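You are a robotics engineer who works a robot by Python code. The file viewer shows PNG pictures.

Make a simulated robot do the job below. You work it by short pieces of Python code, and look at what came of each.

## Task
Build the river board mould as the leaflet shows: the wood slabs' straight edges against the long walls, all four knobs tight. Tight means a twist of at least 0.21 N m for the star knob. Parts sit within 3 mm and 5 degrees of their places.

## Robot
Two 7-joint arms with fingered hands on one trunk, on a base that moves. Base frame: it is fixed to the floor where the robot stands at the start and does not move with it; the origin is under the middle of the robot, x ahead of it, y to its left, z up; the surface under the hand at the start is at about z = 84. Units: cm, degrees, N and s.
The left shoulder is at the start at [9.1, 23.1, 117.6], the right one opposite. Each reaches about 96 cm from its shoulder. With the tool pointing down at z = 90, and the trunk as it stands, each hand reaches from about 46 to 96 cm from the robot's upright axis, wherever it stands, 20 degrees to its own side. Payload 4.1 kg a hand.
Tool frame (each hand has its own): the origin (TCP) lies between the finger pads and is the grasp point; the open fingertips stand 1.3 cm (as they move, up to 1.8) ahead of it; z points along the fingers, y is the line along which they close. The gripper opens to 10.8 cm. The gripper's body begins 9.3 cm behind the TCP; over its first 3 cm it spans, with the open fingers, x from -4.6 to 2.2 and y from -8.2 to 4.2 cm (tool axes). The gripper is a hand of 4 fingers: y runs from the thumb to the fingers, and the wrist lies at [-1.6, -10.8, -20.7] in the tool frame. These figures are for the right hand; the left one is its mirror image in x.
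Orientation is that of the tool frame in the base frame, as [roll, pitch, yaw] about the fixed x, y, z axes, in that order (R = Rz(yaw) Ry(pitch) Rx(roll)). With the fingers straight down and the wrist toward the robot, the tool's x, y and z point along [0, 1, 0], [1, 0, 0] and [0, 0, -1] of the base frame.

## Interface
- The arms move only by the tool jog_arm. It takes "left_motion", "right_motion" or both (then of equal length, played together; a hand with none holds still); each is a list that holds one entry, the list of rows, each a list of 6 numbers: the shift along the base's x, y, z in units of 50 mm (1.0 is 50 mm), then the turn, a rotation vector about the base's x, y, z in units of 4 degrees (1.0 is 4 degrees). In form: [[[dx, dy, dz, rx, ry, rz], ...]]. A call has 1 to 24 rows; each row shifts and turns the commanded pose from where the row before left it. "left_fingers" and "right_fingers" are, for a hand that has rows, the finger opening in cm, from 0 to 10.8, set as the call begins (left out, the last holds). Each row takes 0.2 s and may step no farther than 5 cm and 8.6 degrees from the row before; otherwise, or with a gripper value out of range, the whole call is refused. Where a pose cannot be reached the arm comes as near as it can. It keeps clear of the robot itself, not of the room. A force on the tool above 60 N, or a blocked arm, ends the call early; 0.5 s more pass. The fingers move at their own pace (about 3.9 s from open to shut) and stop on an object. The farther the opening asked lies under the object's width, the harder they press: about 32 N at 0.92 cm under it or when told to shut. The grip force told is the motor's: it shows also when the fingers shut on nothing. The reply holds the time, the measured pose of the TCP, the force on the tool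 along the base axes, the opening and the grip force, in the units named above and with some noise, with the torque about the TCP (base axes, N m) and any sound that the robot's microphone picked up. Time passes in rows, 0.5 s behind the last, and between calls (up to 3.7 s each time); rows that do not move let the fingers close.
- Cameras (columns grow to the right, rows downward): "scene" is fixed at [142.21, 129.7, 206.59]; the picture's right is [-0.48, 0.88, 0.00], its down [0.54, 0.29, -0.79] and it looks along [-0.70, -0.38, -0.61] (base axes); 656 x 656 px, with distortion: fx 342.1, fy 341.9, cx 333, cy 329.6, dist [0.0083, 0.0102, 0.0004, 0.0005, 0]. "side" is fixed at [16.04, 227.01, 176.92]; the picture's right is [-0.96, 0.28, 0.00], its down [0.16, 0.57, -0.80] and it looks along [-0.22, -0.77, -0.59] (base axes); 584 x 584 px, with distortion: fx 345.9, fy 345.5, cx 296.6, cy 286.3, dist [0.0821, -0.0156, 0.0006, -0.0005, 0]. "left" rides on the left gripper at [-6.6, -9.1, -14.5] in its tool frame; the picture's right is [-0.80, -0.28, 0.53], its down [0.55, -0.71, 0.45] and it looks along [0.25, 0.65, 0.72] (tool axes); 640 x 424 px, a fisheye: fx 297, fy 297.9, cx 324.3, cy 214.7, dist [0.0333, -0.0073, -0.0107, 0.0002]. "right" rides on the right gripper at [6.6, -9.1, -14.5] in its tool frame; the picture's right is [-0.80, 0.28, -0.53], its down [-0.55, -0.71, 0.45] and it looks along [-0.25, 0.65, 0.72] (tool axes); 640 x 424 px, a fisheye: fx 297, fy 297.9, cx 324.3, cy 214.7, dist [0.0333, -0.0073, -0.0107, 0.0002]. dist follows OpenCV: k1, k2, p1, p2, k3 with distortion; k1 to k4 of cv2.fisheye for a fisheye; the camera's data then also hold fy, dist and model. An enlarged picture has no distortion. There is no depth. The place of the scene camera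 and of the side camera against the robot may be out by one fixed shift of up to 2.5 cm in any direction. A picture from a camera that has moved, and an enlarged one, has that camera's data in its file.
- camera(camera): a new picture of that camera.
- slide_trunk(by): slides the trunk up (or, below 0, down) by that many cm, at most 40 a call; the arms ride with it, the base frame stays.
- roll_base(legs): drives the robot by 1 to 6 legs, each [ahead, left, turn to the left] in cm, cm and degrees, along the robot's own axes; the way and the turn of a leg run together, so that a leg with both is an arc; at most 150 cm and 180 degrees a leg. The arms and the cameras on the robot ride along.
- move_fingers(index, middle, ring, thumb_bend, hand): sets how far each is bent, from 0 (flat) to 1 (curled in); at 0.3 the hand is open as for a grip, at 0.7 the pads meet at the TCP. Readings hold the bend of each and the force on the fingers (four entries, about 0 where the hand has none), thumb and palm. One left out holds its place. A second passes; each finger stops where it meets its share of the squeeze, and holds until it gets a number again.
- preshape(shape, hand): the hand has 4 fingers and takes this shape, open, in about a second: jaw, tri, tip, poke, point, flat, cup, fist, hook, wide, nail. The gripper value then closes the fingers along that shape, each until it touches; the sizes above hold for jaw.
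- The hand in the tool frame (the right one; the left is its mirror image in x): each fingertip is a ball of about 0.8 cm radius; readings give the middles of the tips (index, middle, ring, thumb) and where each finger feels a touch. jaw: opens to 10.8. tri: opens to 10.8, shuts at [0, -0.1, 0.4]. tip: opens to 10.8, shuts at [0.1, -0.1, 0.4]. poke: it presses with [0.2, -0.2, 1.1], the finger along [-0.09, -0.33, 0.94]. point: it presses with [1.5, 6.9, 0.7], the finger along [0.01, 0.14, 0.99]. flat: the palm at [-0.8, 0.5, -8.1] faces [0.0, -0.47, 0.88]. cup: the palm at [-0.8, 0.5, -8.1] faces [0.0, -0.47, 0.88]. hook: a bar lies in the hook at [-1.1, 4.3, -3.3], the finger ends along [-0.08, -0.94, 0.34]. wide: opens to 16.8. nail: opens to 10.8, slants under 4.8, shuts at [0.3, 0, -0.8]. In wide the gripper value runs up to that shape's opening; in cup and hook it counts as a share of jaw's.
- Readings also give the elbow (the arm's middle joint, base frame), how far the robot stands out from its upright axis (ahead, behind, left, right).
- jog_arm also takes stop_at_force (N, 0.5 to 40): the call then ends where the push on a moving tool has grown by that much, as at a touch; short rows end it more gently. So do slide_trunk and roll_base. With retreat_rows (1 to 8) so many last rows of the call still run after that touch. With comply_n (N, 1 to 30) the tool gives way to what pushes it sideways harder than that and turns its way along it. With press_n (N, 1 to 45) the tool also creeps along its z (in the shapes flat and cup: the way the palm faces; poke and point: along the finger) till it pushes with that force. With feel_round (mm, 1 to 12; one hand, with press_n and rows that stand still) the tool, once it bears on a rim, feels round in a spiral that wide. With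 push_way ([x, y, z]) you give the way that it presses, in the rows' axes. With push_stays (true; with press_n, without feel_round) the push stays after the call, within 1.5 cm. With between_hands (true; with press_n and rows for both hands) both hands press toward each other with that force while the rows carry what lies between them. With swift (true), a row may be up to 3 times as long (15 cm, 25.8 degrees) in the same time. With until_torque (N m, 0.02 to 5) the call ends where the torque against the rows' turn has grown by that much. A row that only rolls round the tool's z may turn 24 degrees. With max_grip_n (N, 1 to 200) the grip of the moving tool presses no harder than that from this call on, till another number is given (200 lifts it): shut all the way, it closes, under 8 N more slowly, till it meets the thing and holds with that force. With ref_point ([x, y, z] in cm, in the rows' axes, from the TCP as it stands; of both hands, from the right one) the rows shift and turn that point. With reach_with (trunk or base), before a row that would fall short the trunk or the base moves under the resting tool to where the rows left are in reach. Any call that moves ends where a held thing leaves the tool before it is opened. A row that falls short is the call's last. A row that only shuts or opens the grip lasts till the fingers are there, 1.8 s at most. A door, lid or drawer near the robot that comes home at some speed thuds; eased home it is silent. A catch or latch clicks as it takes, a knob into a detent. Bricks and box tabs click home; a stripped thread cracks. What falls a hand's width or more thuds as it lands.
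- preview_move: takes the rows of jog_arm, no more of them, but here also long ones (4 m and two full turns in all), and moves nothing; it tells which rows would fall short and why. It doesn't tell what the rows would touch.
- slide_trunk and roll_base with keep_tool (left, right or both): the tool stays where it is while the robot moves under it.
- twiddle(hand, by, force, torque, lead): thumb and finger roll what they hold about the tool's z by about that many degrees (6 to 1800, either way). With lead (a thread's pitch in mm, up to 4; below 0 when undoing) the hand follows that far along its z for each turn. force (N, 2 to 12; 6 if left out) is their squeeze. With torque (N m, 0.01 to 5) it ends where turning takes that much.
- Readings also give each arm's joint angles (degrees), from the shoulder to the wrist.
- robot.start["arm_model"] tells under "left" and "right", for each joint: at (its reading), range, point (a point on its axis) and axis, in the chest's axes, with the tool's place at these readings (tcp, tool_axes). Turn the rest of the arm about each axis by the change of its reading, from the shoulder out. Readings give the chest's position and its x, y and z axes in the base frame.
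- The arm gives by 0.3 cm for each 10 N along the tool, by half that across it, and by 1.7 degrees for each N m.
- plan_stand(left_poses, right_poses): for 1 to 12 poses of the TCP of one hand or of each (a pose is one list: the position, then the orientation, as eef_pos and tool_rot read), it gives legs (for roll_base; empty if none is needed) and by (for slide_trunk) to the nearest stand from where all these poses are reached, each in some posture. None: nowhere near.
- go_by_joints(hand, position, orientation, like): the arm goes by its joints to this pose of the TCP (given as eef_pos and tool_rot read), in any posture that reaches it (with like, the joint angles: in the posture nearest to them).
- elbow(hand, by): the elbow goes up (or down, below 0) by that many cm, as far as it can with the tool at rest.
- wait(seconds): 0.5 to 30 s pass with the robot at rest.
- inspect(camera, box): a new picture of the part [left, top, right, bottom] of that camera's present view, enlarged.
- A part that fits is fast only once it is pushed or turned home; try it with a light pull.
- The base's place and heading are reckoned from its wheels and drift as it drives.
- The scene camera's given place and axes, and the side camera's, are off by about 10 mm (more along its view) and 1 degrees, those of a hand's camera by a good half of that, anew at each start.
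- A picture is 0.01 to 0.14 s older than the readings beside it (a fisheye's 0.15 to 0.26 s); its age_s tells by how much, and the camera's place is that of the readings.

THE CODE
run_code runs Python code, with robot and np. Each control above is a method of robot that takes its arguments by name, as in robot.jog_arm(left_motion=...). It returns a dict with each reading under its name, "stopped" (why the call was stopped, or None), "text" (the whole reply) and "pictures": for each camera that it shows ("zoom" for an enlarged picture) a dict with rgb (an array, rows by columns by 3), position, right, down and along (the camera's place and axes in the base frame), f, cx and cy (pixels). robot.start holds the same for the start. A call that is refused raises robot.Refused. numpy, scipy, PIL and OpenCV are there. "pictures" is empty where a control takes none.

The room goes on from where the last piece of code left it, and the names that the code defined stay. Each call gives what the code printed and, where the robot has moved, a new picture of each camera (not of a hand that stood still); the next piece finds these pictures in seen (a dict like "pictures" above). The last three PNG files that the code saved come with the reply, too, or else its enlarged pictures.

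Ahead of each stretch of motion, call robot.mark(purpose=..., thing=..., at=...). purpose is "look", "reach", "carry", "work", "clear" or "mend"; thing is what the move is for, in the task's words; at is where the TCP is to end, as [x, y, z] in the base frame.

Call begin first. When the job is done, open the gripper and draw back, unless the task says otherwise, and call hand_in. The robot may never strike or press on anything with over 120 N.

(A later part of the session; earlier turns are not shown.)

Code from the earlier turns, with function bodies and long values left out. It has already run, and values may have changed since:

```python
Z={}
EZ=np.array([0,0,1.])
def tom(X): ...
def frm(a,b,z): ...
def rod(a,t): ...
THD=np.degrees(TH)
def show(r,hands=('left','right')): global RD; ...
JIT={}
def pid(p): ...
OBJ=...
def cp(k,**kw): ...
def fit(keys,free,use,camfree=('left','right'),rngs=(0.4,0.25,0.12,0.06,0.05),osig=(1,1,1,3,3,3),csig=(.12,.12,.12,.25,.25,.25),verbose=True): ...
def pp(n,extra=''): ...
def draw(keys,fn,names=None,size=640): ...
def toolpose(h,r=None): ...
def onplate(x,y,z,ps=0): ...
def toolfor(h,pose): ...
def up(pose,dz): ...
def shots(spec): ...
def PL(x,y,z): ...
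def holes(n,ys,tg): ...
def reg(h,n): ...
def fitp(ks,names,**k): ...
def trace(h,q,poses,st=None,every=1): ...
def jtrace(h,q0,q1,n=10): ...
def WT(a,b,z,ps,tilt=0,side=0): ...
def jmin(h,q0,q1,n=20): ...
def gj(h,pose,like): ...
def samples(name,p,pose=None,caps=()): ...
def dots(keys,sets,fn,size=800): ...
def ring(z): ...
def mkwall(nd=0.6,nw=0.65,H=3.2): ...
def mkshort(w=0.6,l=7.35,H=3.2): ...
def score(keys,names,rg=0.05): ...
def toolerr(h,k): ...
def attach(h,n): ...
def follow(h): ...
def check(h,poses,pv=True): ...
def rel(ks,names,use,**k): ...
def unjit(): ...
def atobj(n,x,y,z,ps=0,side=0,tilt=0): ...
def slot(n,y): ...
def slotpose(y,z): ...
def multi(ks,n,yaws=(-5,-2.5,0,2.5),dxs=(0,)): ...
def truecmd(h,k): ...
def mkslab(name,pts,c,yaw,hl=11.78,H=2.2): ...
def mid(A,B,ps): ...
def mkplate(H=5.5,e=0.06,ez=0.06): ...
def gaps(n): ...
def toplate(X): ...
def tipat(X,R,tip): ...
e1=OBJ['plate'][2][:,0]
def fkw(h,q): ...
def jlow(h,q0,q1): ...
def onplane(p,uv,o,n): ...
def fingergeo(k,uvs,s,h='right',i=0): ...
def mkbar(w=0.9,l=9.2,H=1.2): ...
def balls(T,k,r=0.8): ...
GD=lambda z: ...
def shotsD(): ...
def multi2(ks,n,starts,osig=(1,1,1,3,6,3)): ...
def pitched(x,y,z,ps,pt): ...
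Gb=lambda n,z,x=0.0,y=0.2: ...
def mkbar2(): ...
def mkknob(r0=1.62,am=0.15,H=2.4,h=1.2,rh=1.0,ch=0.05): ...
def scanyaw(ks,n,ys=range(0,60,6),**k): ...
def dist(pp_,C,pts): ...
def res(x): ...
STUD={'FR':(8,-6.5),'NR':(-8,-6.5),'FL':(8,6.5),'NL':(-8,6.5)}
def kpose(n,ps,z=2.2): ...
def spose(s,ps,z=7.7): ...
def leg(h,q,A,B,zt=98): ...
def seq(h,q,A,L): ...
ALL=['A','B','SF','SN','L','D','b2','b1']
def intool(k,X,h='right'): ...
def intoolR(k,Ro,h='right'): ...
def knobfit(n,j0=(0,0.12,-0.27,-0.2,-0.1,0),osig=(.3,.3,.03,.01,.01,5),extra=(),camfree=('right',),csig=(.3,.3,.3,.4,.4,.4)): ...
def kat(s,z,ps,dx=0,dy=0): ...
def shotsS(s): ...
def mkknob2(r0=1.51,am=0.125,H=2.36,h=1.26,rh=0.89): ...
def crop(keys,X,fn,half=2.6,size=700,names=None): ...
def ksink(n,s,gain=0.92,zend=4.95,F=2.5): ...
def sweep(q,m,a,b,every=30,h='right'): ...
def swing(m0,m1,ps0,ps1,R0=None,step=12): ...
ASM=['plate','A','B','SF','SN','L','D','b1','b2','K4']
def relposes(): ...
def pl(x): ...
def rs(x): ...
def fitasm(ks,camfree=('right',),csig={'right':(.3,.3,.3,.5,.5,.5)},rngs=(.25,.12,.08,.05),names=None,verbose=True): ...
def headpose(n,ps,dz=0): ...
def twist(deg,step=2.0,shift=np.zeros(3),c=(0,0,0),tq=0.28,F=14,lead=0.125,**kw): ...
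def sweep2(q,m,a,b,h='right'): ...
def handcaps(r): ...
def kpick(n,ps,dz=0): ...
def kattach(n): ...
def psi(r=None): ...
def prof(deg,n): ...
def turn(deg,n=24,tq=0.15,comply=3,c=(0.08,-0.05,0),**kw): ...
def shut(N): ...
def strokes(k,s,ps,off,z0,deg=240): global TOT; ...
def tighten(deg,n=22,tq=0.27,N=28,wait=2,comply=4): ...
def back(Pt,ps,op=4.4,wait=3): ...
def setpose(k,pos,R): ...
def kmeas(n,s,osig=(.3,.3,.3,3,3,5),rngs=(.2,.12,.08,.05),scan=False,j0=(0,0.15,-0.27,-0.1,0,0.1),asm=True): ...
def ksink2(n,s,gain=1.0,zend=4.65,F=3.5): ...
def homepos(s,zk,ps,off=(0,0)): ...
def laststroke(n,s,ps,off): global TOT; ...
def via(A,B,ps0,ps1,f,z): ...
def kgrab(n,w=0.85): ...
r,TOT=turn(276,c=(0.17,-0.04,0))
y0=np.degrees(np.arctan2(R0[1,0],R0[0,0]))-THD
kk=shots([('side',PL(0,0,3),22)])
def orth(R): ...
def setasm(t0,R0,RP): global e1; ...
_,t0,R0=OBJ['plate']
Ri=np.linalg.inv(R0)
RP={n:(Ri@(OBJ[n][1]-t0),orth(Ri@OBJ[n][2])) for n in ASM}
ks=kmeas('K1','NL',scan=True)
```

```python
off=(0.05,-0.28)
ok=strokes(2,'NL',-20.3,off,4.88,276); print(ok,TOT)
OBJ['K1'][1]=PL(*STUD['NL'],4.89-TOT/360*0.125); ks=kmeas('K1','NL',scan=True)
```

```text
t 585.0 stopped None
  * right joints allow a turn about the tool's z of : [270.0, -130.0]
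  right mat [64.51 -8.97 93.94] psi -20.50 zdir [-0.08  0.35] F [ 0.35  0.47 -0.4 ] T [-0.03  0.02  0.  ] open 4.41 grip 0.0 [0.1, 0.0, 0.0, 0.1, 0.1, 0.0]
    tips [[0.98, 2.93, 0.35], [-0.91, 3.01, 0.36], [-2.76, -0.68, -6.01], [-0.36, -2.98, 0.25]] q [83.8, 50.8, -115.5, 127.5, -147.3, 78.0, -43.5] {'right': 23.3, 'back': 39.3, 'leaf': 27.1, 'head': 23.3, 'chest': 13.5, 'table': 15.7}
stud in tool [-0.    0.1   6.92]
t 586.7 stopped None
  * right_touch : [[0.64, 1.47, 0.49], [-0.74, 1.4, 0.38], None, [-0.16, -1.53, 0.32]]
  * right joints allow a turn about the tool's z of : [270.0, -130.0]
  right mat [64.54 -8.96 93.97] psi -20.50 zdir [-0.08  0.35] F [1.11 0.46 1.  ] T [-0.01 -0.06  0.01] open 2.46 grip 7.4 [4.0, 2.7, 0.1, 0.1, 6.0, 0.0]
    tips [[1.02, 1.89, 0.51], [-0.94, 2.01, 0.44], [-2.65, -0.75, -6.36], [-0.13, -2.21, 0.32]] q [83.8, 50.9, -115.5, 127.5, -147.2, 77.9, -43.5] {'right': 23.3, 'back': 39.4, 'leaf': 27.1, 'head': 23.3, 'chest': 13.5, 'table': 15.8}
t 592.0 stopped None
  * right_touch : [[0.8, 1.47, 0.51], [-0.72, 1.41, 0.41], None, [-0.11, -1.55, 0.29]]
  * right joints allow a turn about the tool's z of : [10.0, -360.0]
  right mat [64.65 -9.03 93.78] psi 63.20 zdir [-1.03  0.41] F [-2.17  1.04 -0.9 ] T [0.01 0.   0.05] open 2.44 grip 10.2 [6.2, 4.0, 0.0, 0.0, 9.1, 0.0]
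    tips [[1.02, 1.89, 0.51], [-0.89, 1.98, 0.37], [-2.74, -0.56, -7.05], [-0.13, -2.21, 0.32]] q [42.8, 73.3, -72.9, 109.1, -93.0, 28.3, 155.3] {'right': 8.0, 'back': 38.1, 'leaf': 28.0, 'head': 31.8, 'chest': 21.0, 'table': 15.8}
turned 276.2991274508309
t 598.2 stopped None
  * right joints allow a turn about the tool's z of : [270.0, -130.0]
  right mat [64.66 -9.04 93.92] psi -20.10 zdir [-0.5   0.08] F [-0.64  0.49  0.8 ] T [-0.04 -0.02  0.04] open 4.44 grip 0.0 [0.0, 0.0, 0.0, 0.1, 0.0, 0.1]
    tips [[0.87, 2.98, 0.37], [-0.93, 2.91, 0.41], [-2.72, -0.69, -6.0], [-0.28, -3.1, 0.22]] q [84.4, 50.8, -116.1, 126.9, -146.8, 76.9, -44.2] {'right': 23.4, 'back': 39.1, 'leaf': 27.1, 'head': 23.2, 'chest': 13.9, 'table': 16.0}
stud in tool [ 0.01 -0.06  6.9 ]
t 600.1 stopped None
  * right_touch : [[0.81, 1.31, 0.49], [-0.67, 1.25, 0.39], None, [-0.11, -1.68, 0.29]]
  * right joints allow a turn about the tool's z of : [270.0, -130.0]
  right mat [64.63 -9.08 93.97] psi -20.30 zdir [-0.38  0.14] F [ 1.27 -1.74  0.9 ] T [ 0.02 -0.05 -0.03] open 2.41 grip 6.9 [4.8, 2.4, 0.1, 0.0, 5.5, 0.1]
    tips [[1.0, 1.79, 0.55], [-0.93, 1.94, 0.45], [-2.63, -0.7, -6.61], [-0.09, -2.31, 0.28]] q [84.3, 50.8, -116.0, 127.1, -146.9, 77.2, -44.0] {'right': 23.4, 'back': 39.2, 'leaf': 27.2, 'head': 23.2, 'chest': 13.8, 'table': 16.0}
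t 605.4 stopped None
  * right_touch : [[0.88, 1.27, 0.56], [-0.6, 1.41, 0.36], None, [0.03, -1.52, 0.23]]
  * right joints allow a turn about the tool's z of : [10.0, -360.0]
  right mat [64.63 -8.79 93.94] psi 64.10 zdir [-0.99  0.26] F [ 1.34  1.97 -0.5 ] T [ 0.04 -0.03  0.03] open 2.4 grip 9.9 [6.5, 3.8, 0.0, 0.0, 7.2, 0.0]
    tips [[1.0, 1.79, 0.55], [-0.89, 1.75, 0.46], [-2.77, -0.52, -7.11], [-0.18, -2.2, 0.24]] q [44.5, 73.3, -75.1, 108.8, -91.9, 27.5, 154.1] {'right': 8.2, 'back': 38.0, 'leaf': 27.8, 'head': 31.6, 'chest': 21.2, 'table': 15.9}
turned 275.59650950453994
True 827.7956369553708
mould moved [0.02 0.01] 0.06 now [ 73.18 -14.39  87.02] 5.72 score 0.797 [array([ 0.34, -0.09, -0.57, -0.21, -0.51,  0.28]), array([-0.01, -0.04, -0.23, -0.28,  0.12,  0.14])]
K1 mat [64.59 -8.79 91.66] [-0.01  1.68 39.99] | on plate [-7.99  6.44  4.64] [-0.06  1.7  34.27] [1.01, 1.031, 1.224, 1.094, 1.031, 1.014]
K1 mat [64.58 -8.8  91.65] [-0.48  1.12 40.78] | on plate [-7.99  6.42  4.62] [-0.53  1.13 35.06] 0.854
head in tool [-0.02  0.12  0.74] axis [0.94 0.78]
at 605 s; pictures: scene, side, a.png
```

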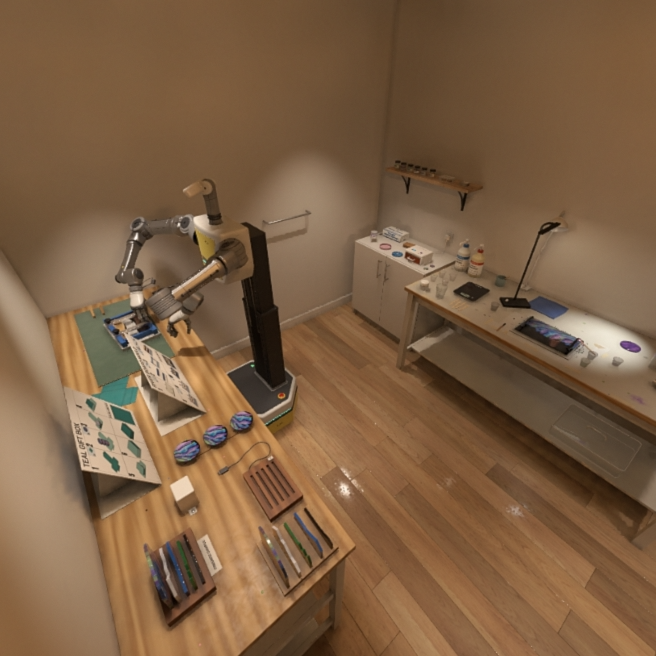

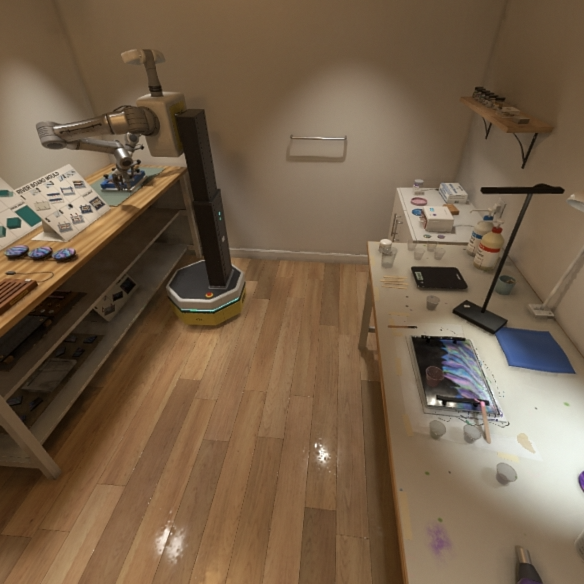

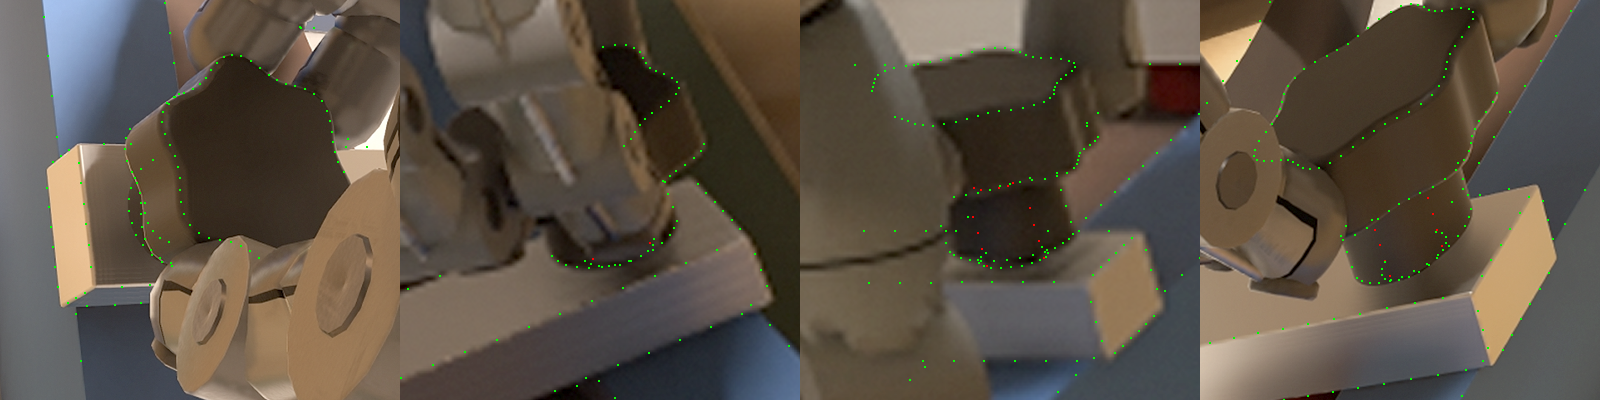

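```python
ok=strokes(2,'NL',-20.3,off,4.74,276); print(ok,TOT)
OBJ['K1'][1]=PL(*STUD['NL'],4.89-TOT/360*0.125); ks=kmeas('K1','NL',scan=True)
```

```text
t 611.7 stopped None
  * right joints allow a turn about the tool's z of : [270.0, -130.0]
  right mat [64.65 -9.13 93.57] psi -20.00 zdir [-0.2  -0.25] F [ 0.15  0.17 -0.6 ] T [-0.01 -0.    0.01] open 4.49 grip 0.1 [0.0, 0.0, 0.0, 0.0, 0.1, 0.0]
    tips [[0.94, 3.0, 0.43], [-0.89, 2.96, 0.4], [-2.74, -0.69, -6.04], [-0.28, -3.06, 0.26]] q [82.8, 51.1, -115.0, 126.7, -147.7, 77.9, -45.2] {'right': 23.0, 'back': 39.1, 'leaf': 27.0, 'head': 23.5, 'chest': 13.8, 'table': 15.5}
stud in tool [ 0.1  -0.07  6.55]
t 613.6 stopped None
  * right_touch : [[0.73, 1.24, 0.48], [-0.74, 0.96, 0.37], None, [0.02, -1.8, 0.28]]
  * right joints allow a turn about the tool's z of : [280.0, -130.0]
  right mat [64.68 -9.15 93.59] psi -20.10 zdir [-0.2  -0.25] F [ 0.86 -1.27 -0.4 ] T [ 0.01 -0.01 -0.01] open 2.2 grip 7.0 [4.3, 3.5, 0.0, 0.1, 6.8, 0.0]
    tips [[0.96, 1.64, 0.44], [-0.9, 1.47, 0.34], [-2.73, -0.67, -6.45], [-0.19, -2.42, 0.36]] q [82.8, 51.1, -115.0, 126.7, -147.7, 77.9, -45.1] {'right': 23.0, 'back': 39.1, 'leaf': 27.0, 'head': 23.5, 'chest': 13.8, 'table': 15.5}
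t 618.9 stopped None
  * right_touch : [[0.73, 1.22, 0.47], [-0.72, 0.99, 0.42], None, [0.01, -1.8, 0.22]]
  * right joints allow a turn about the tool's z of : [10.0, -360.0]
  right mat [64.86 -8.72 93.51] psi 63.90 zdir [0.18 0.14] F [ 4.03 -0.05  0.1 ] T [ 0.01 -0.05  0.09] open 2.06 grip 10.4 [5.3, 5.4, 0.1, 0.0, 9.4, 0.0]
    tips [[0.96, 1.64, 0.44], [-0.99, 1.53, 0.37], [-2.73, -0.48, -7.12], [-0.19, -2.42, 0.36]] q [41.3, 72.4, -71.1, 109.1, -95.7, 28.8, 155.9] {'right': 8.1, 'back': 38.2, 'leaf': 27.6, 'head': 32.0, 'chest': 20.9, 'table': 15.4}
turned 275.9991273359943
t 625.3 stopped None
  * right joints allow a turn about the tool's z of : [270.0, -130.0]
  right mat [64.38 -9.06 93.57] psi -20.50 zdir [-0.51 -0.23] F [-0.12  0.82  0.  ] T [-0.01  0.02 -0.03] open 4.29 grip 0.1 [0.0, 0.0, 0.1, 0.0, 0.0, 0.0]
    tips [[0.9, 2.94, 0.46], [-0.98, 2.89, 0.42], [-2.68, -0.69, -6.0], [-0.34, -2.99, 0.24]] q [83.2, 50.8, -115.4, 127.0, -147.2, 78.0, -44.2] {'right': 23.2, 'back': 39.4, 'leaf': 27.1, 'head': 23.4, 'chest': 13.6, 'table': 15.5}
stud in tool [0.13 0.2  6.55]
t 627.0 stopped None
  * right_touch : [[0.96, 1.54, 0.51], [-0.52, 1.38, 0.39], None, [-0.12, -1.52, 0.38]]
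  * right joints allow a turn about the tool's z of : [270.0, -130.0]
  right mat [64.37 -9.18 93.54] psi -20.70 zdir [-0.54 -0.01] F [ 1.89 -1.16 -0.1 ] T [ 0.02 -0.06 -0.03] open 2.4 grip 9.9 [7.5, 3.2, 0.1, 0.0, 8.7, 0.0]
    tips [[1.04, 2.02, 0.5], [-0.91, 1.82, 0.36], [-2.64, -0.72, -6.61], [-0.13, -2.07, 0.23]] q [83.2, 50.9, -115.5, 127.0, -147.2, 78.0, -44.1] {'right': 23.1, 'back': 39.4, 'leaf': 27.1, 'head': 23.4, 'chest': 13.6, 'table': 15.5}
t 632.2 stopped None
  * right_touch : [[1.01, 1.3, 0.53], [-0.5, 1.36, 0.34], None, [-0.12, -1.62, 0.23]]
  * right joints allow a turn about the tool's z of : [0.0, -360.0]
  right mat [64.75 -8.97 93.45] psi 63.30 zdir [-0.36 -0.27] F [ 2.24 -1.99 -0.9 ] T [0.01 0.   0.1 ] open 2.27 grip 10.3 [5.6, 3.2, 0.1, 0.1, 9.1, 0.1]
    tips [[1.12, 1.93, 0.53], [-0.93, 1.64, 0.47], [-2.71, -0.48, -7.12], [-0.08, -2.24, 0.31]] q [42.5, 72.6, -72.4, 109.0, -95.6, 28.9, 157.1] {'right': 8.1, 'back': 38.0, 'leaf': 27.8, 'head': 31.8, 'chest': 21.0, 'table': 15.4}
turned 275.9968583467366
True 1379.7916226381017
mould moved [-0.08  0.03] 0.04 now [ 73.09 -14.37  87.02] 5.76 score 0.808 [array([ 0.7 , -0.04, -0.55,  0.17, -1.87, -0.73]), array([-0.07, -0.02, -0.22, -0.31,  0.16,  0.12])]
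K1 mat [64.5  -8.75 91.47] [-0.24  0.3  36.99] | on plate [-7.99  6.45  4.45] [-0.29  0.31 31.23] [1.04, 1.021, 1.238, 1.242, 1.088, 1.031]
K1 mat [64.52 -8.77 91.44] [-0.82  0.1  37.44] | on plate [-7.98  6.43  4.42] [-0.87  0.11 31.68] 0.798
head in tool [0.24 0.22 0.45] axis [ 1.31 -0.43]
at 632 s; pictures: scene, right, side, a.png
```

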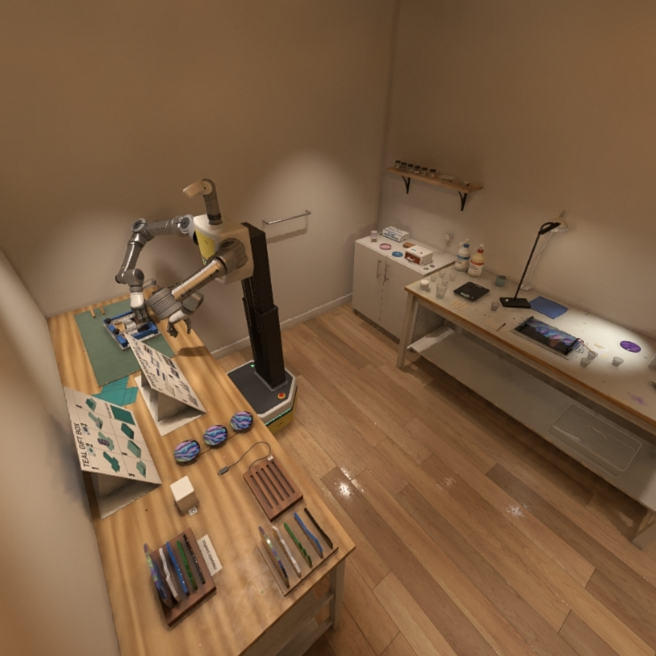

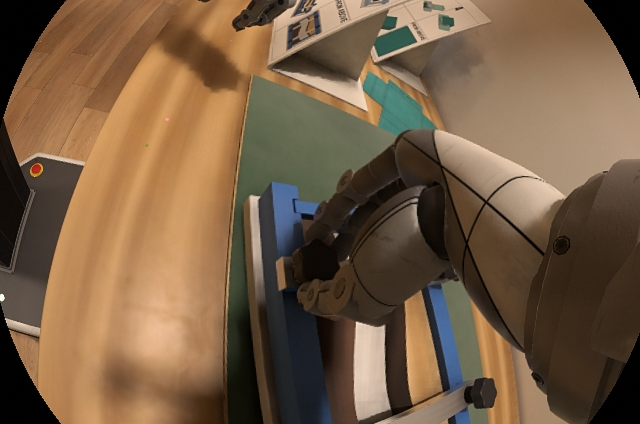

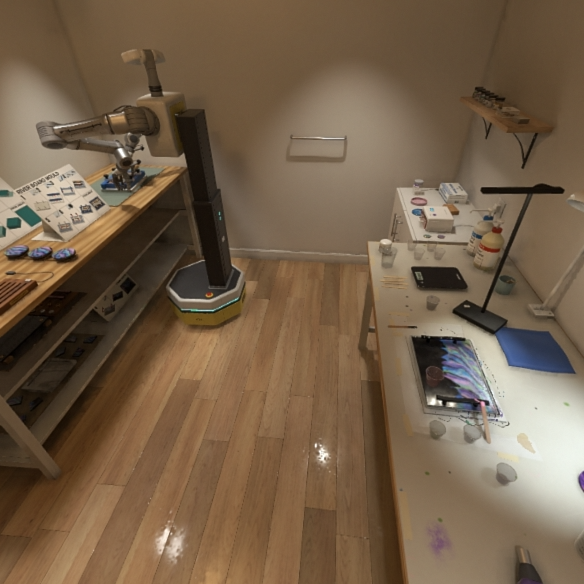

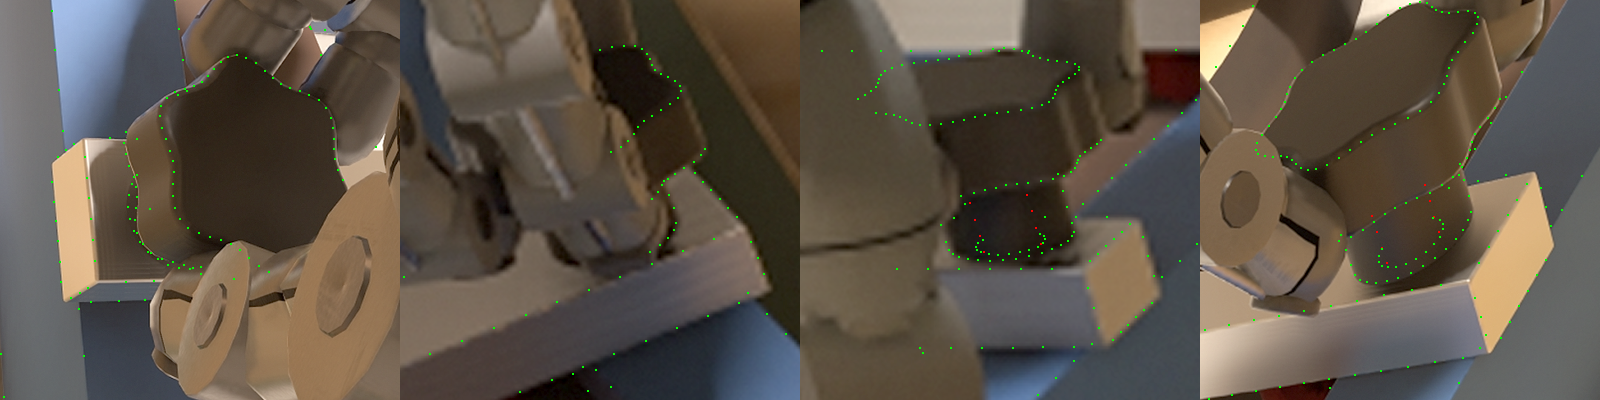

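```python
off=(0.10,-0.30)
r=laststroke('K1','NL',-20.3,off)
```

```text
t 638.4 stopped None
  * right joints allow a turn about the tool's z of : [280.0, -130.0]
  right mat [64.41 -8.78 93.76] psi -20.20 zdir [-0.32  0.01] F [-0.12  0.28 -0.3 ] T [0.01 0.01 0.  ] open 4.47 grip 0.0 [0.0, 0.0, 0.0, 0.0, 0.1, 0.0]
    tips [[0.97, 2.94, 0.44], [-0.85, 2.92, 0.39], [-2.64, -0.66, -5.98], [-0.19, -3.02, 0.29]] q [82.4, 51.3, -114.0, 127.1, -147.3, 78.3, -45.5] {'right': 22.9, 'back': 39.5, 'leaf': 27.1, 'head': 23.6, 'chest': 13.6, 'table': 15.7}
off [-0.22  0.29  0.  ]
t 640.3 stopped None
  * left_mean force : [-0.16, 0.04, 0.13]
  * right_mean force : [0.11, -0.4, 0.45]
  * right_touch : [[0.62, 1.22, 0.37], [-0.72, 1.14, 0.29], None, [0.02, -1.82, 0.2]]
  * right joints allow a turn about the tool's z of : [280.0, -130.0]
  right mat [64.55 -9.03 93.71] psi -20.30 zdir [-0.41  0.04] F [-0.45  0.03 -0.8 ] T [-0.01 -0.    0.03] open 2.42 grip 16.7 [7.5, 7.2, 0.0, 0.0, 14.0, 0.0]
    tips [[0.9, 1.61, 0.47], [-0.96, 1.7, 0.31], [-2.74, -0.79, -6.36], [-0.07, -2.23, 0.16]] q [82.5, 51.7, -114.1, 127.0, -147.4, 77.8, -45.6] {'right': 22.7, 'back': 39.3, 'leaf': 27.1, 'head': 23.7, 'chest': 13.8, 'table': 15.7}
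t 645.2 stopped stopped in row 21 (right hand): the torque grew by the amount asked; the commanded pose is now the measured one
  * right_touch : [[0.92, 1.18, 0.47], [-0.78, 1.07, 0.38], None, [0.03, -1.64, 0.28]]
  * right joints allow a turn about the tool's z of : [110.0, -300.0]
  * stopped in row 21 (right hand) : the torque grew by the amount asked; the commanded pose is now the measured one
  right mat [64.41 -8.82 93.74] psi 172.10 zdir [0.01 0.1 ] F [-1.44  0.59  0.8 ] T [-0.01  0.01  0.11] open 2.03 grip 23.9 [12.8, 9.0, 0.0, 0.1, 20.4, 0.1]
    tips [[1.08, 1.62, 0.44], [-1.06, 1.44, 0.4], [-2.68, -0.37, -7.14], [-0.13, -2.15, 0.38]] q [55.6, 51.3, -76.2, 84.7, -75.6, 91.0, 50.5] {'right': 18.8, 'back': 25.4, 'leaf': 26.8, 'head': 28.5, 'chest': 17.2, 'table': 15.7}
turned 167.5993018573114
1547.390924495413
at 645 s; pictures: scene, right, side
```

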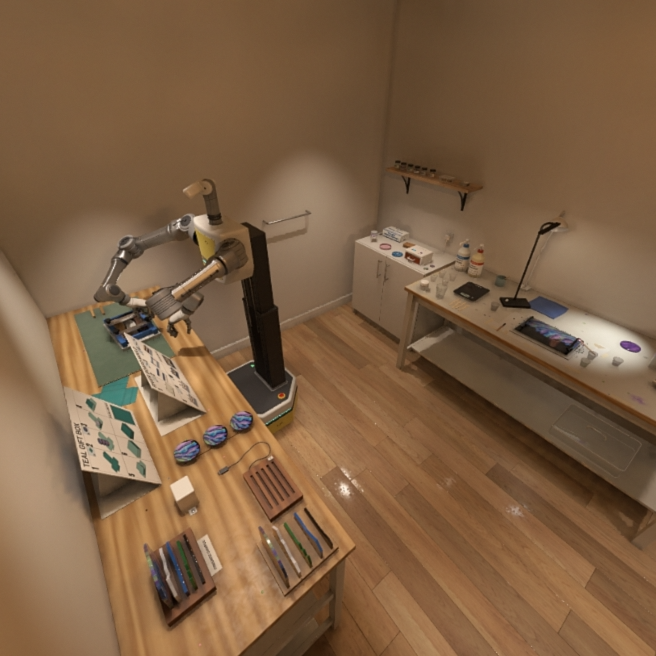

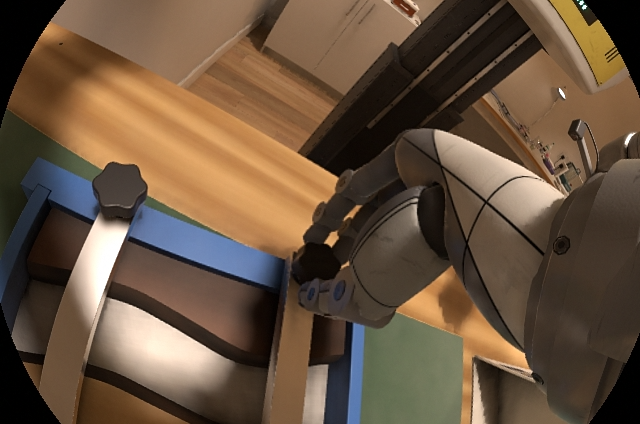

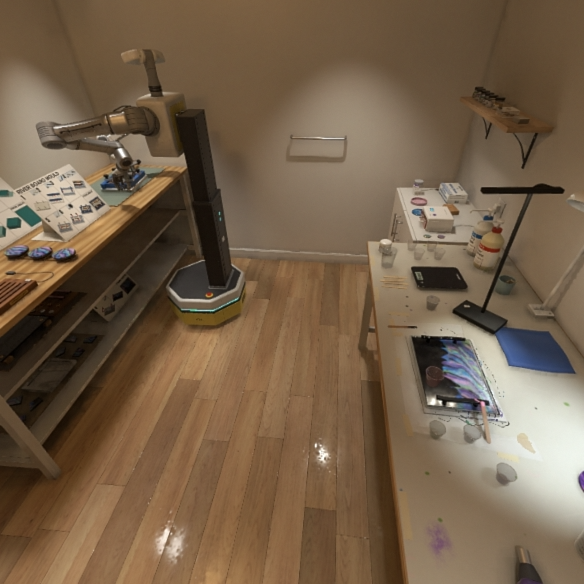

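```python
r=twist(28,1.2,c=(0.15,-0.1,0),tq=0.2,F=12,lead=0,fingers=0,max_grip_n=28)
print(r['text'])
```

```text
t 646.4 stopped stopped in row 3 (right hand): the torque grew by the amount asked; the commanded pose is now the measured one
  * right_touch : [[0.75, 1.26, 0.46], [-0.54, 1.2, 0.42], None, [0.0, -1.69, 0.27]]
  * right joints allow a turn about the tool's z of : [110.0, -300.0]
  * stopped in row 3 (right hand) : the torque grew by the amount asked; the commanded pose is now the measured one
  right mat [64.41 -8.78 93.73] psi 170.20 zdir [ 0.16 -0.23] F [-0.86  1.81 -0.4 ] T [0.01 0.   0.14] open 1.98 grip 27.9 [19.3, 18.8, 0.0, 0.0, 26.3, 0.0]
    tips [[0.89, 1.7, 0.43], [-0.92, 1.47, 0.35], [-2.68, -0.37, -7.14], [-0.13, -2.15, 0.38]] q [55.4, 51.5, -75.9, 84.8, -75.3, 90.3, 52.0] {'right': 18.7, 'back': 25.4, 'leaf': 26.9, 'head': 28.6, 'chest': 17.3, 'table': 15.7}
    cmd [64.41 -8.78 93.73]
t: 646.4
left_eef_pos: [56.2, -5.04, 94.48]
left_tool_rot: [179.9, 0.4, 39.2]
left_contact_force: [0.0, 0.0, 0.1]
left_wrist_torque: [0.0, 0.01, 0.01]
left_opening: 4.39
left_grasp_force: 0.0
left_shape: jaw
left_bend: [0.53, 0.54, 0.53, 0.54]
left_finger forces: [0.0, 0.0, 0.1, 0.0, 0.1, 0.0]
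left_fingertips: [[-0.95, 3.01, 0.45], [1.01, 3.02, 0.37], [2.67, 3.1, 0.05], [0.32, -3.09, 0.26]]
left_joint angles: [78.2, 34.6, -105.4, 135.9, -159.2, 76.2, -75.6]
left_elbow: [75.63, 20.29, 131.21]
right_eef_pos: [56.03, -32.96, 93.73]
right_tool_rot: [-179.8, -0.2, -122.5]
right_contact_force: [-0.1, 2.0, -0.4]
right_wrist_torque: [0.01, 0.0, 0.14]
right_opening: 1.98
right_grasp_force: 27.9
right_shape: tri
right_bend: [0.63, 0.65, 1.0, 0.58]
right_finger forces: [19.3, 18.8, 0.0, 0.0, 26.3, 0.0]
right_fingertips: [[0.89, 1.7, 0.43], [-0.92, 1.47, 0.35], [-2.68, -0.37, -7.14], [-0.13, -2.15, 0.38]]
right_touch: [[0.75, 1.26, 0.46], [-0.54, 1.2, 0.42], -, [0.0, -1.69, 0.27]]
right_joint angles: [55.4, 51.5, -75.9, 84.8, -75.3, 90.3, 52.0]
right_elbow: [38.32, -52.94, 124.53]
right joints allow a turn about the tool's z of: [110.0, -300.0]
trunk travel left (down, up): [-86.1, 7.9]
robot x, y, heading: [20.34, 4.42, -20.6]
stands out: [66.3, 28.9, 42.1, 54.8]
chest position: [21.03, 4.13, 135.48]
chest axes: [[0.9354, -0.3535, -0.0039], [0.3535, 0.9354, 0.0005], [0.0035, -0.0019, 1.0]]
stopped in row 3 (right hand): the torque grew by the amount asked; the commanded pose is now the measured one
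at 646 s; pictures: scene, side
```

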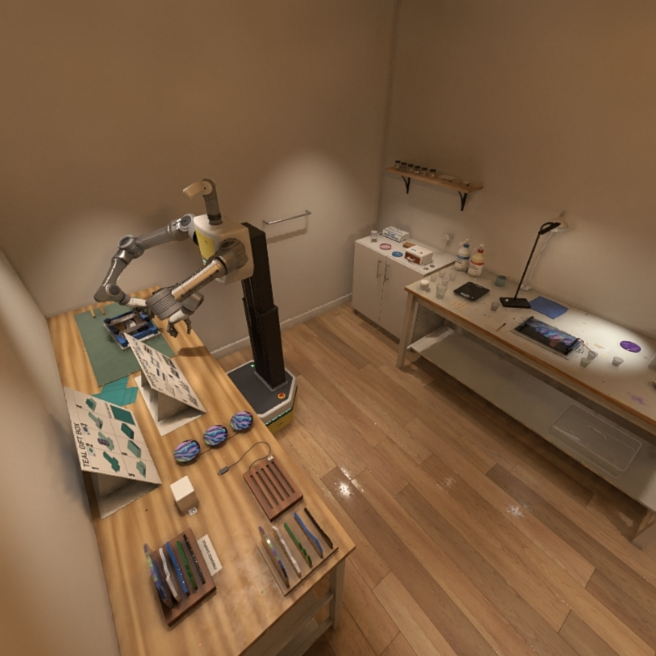

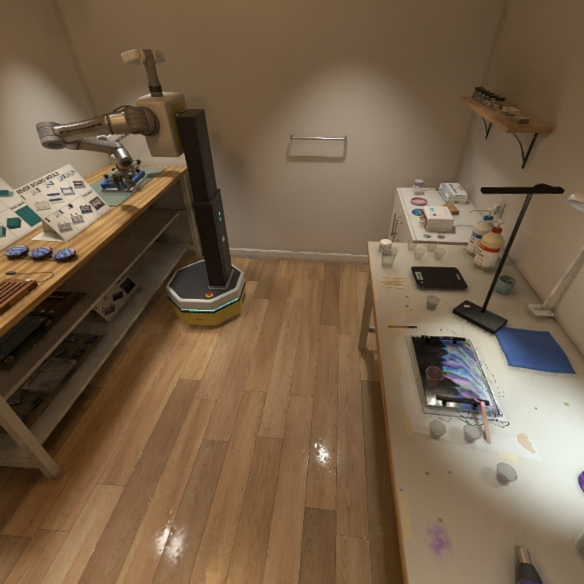

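```python
r=twist(4.5,0.9,c=(0.15,-0.1,0),tq=0.3,F=12,lead=0)
```

```text
t 648.3 stopped None
  * right_touch : [[0.71, 1.28, 0.4], [-0.68, 1.12, 0.42], None, [0.0, -1.65, 0.34]]
  * right joints allow a turn about the tool's z of : [110.0, -310.0]
  right mat [64.42 -8.82 93.73] psi 166.30 zdir [ 0.   -0.41] F [-1.19  0.26 -0.2 ] T [0.02 0.02 0.36] open 1.95 grip 28.2 [18.8, 14.0, 0.0, 0.1, 26.2, 0.0]
    tips [[0.91, 1.62, 0.34], [-1.0, 1.49, 0.39], [-2.68, -0.37, -7.14], [-0.13, -2.15, 0.38]] q [54.7, 52.2, -75.3, 85.1, -74.5, 88.8, 54.8] {'right': 18.2, 'back': 25.6, 'leaf': 27.6, 'head': 28.8, 'chest': 17.4, 'table': 15.8}
    cmd [64.42 -8.78 93.73]
at 648 s; pictures: scene, right, side
```

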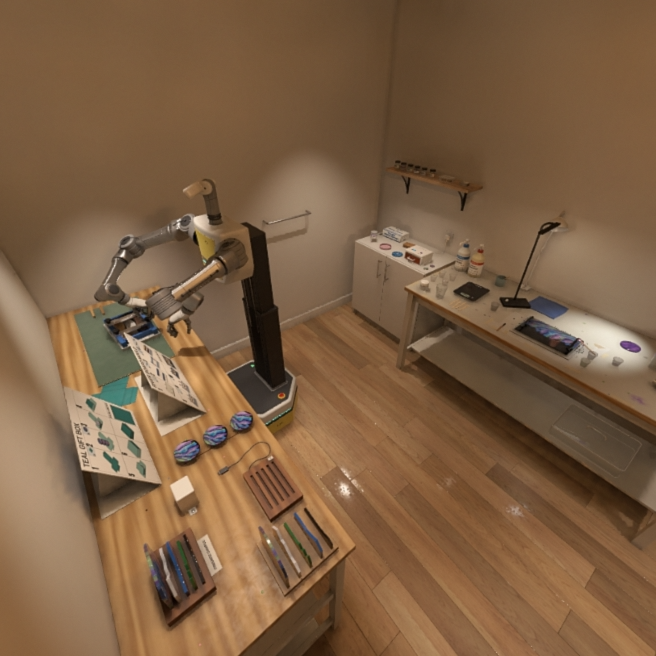

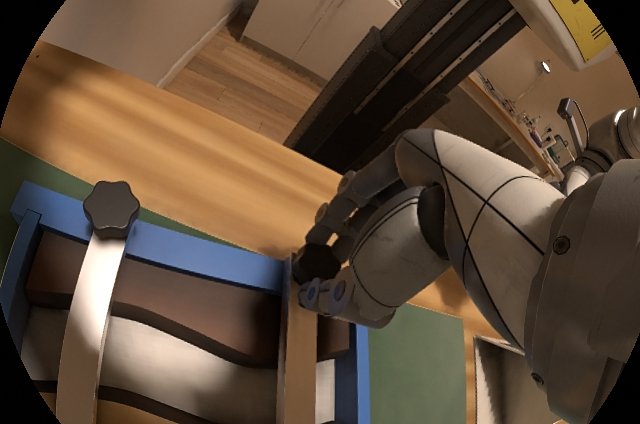

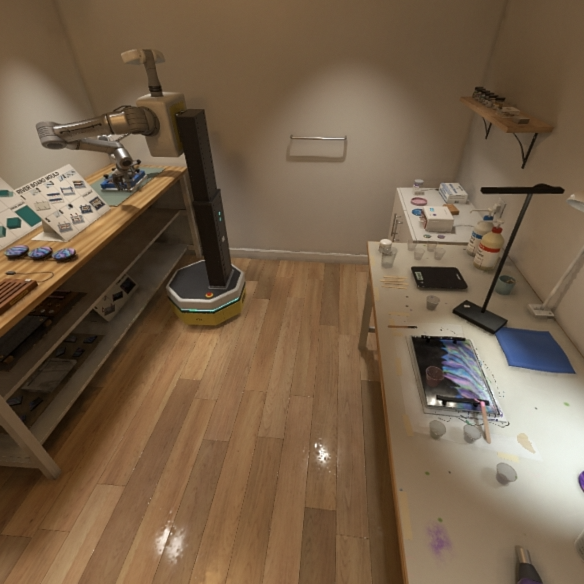

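```python
print([l for l in r['text'].split('\n') if 'sound' in l.lower() or 'hear' in l.lower()])
OBJ['K1'][1]=PL(*STUD['NL'],4.35); ks=kmeas('K1','NL',scan=True)
kr=shots([('right',PL(-4,-3,2),130)])
kl=shots([('side',frm(72,32,98),48)])
draw([ks[4],ks[-1],kr[0],kl[0]],'b.png',size=800,names=[])
```

```text
[]
mould moved [ 0.07 -0.05] -0.02 now [ 73.17 -14.42  87.02] 5.74 score 0.768 [array([-0.06,  0.05, -0.28, -0.34,  0.17,  0.08]), array([ 0.07,  0.15, -0.1 , -0.28, -0.07, -0.08])]
K1 mat [64.59 -8.84 91.4 ] [-1.17 -0.07 45.11] | on plate [-7.98  6.42  4.37] [-1.22 -0.05 39.37] [0.948, 0.945, 0.956, 0.971, 1.27, 0.972]
K1 mat [64.59 -8.83 91.39] [-1.17 -0.16 45.2 ] | on plate [-7.98  6.42  4.37] [-1.22 -0.14 39.46] 0.837
head in tool [0.06 0.08 0.53] axis [-0.17  0.55]
at 648 s; pictures: a.png, b.png
```

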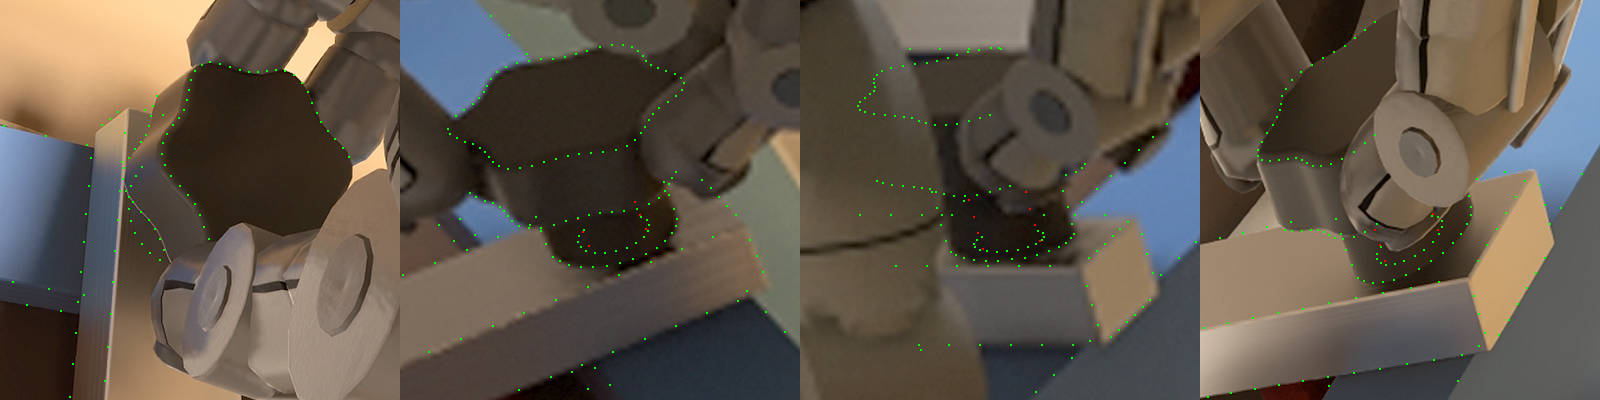

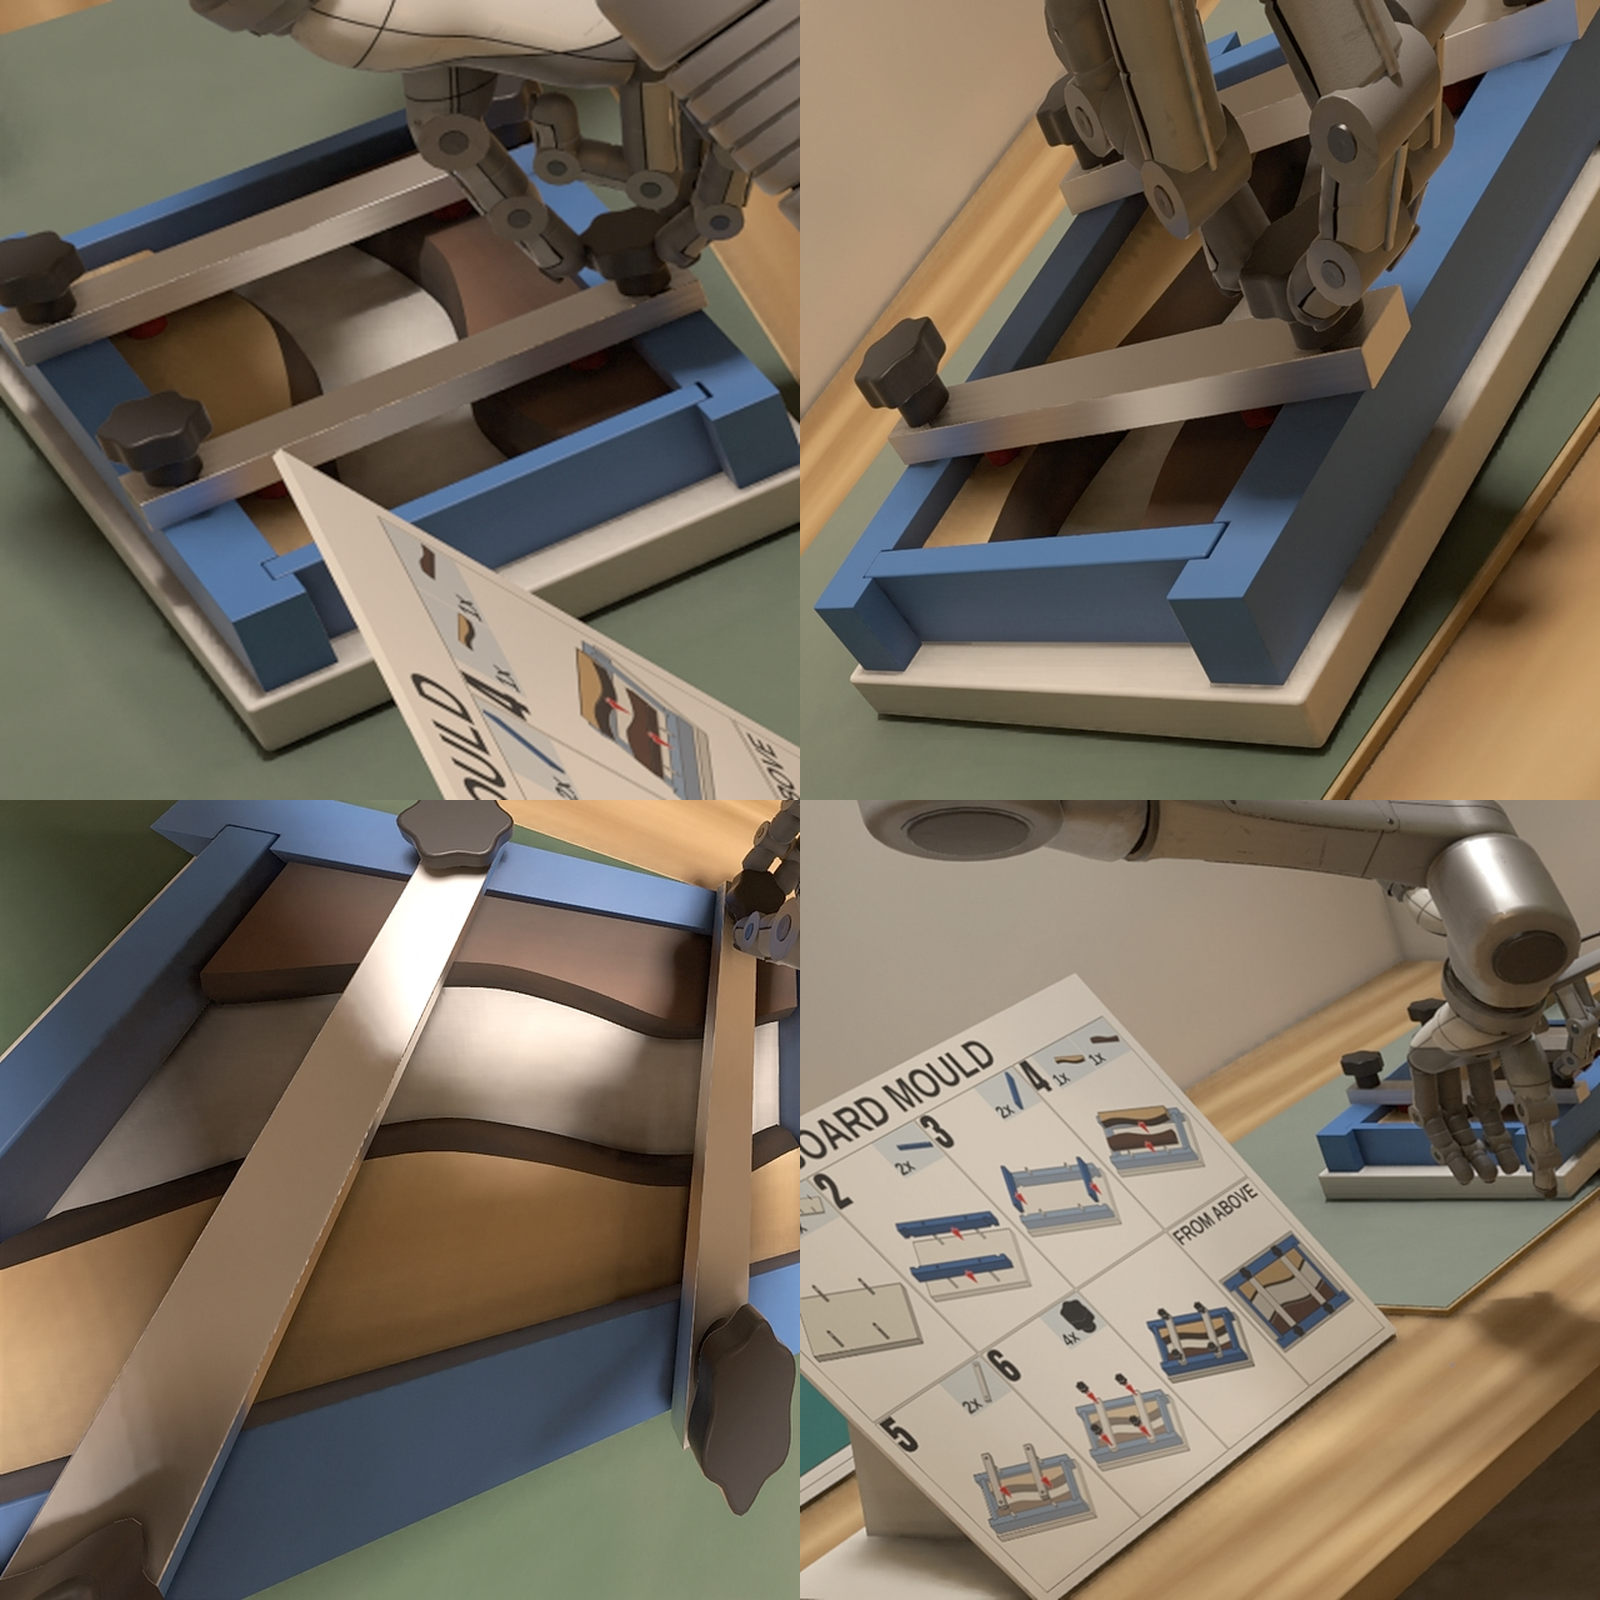

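```python
kr2=shots([('right',PL(6.9,0,1.8),70),('right',PL(-6.9,0,1.8),70),('right',PL(0,-3,2),130)])
JIT[pid(Z[kr2[0]])]=JIT[pid(Z[ks[0]])].copy()
print(ALL)
kk=kr2+[ks[4],ks[-1]]
rel(kk,['L','D'],ALL,osig=(.3,.3,.02,.1,.1,2),csig=(.3,.3,.3,.5,.5,.5),rngs=(.25,.15,.08,.05),verbose=False)
for n in ASM: pp(n)
draw(kr2+[ks[4]],'a.png',size=800)
```

```text
no shot right 432 is not a number from 0 to 424
['A', 'B', 'SF', 'SN', 'L', 'D', 'b2', 'b1']
plate mat [ 73.17 -14.42  87.02] [0.05 0.02 5.74] | on plate [0. 0. 0.] [0. 0. 0.] 
A mat [ 65.17 -15.23  86.97] [0.11 0.05 5.57] | on plate [-8.04 -0.01 -0.05] [ 0.06  0.03 -0.17] 
B mat [ 81.17 -13.57  86.97] [  -0.07    0.01 -174.25] | on plate [ 8.04  0.04 -0.05] [  -0.02    0.03 -179.99] 
SF mat [ 74.44 -26.93  86.95] [-0.03  1.58 96.18] | on plate [  0.02 -12.57  -0.06] [-0.05  1.63 90.44] 
SN mat [72.03 -1.96 87.  ] [-0.03 -0.45 95.99] | on plate [ 0.11 12.51 -0.02] [-0.05 -0.4  90.25] 
L mat [ 79.95 -13.67  86.98] [  -0.08   -0.01 -174.42] | on plate [ 6.83  0.07 -0.03] [ -0.04   0.   179.84] 
D mat [ 66.35 -14.95  86.98] [0.06 0.02 5.69] | on plate [-6.84  0.16 -0.04] [ 0.01  0.01 -0.05] 
b1 mat [ 73.85 -20.83  90.17] [ -0.1    0.71 -84.23] | on plate [ 0.04 -6.44  3.16] [ -0.08   0.66 -89.97] 
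b2 mat [72.54 -7.96 90.17] [ -0.16   0.17 -84.26] | on plate [0.02 6.49 3.15] [ -0.15   0.12 -90.  ] 
K4 mat [ 65.85 -21.72  91.35] [ 0.84 -0.18 52.96] | on plate [-8.01 -6.53  4.34] [ 0.8  -0.15 47.22] 
K3 mat [ 81.75 -20.15  91.46] [ -0.46   0.26 104.66] | on plate [ 7.96 -6.55  4.45] [-0.46  0.31 98.92] 
K2 mat [80.53 -7.2  91.36] [ -0.93  -0.31 112.24] | on plate [8.05 6.44 4.34] [ -0.93  -0.26 106.5 ]
at 648 s; pictures: a.png
```

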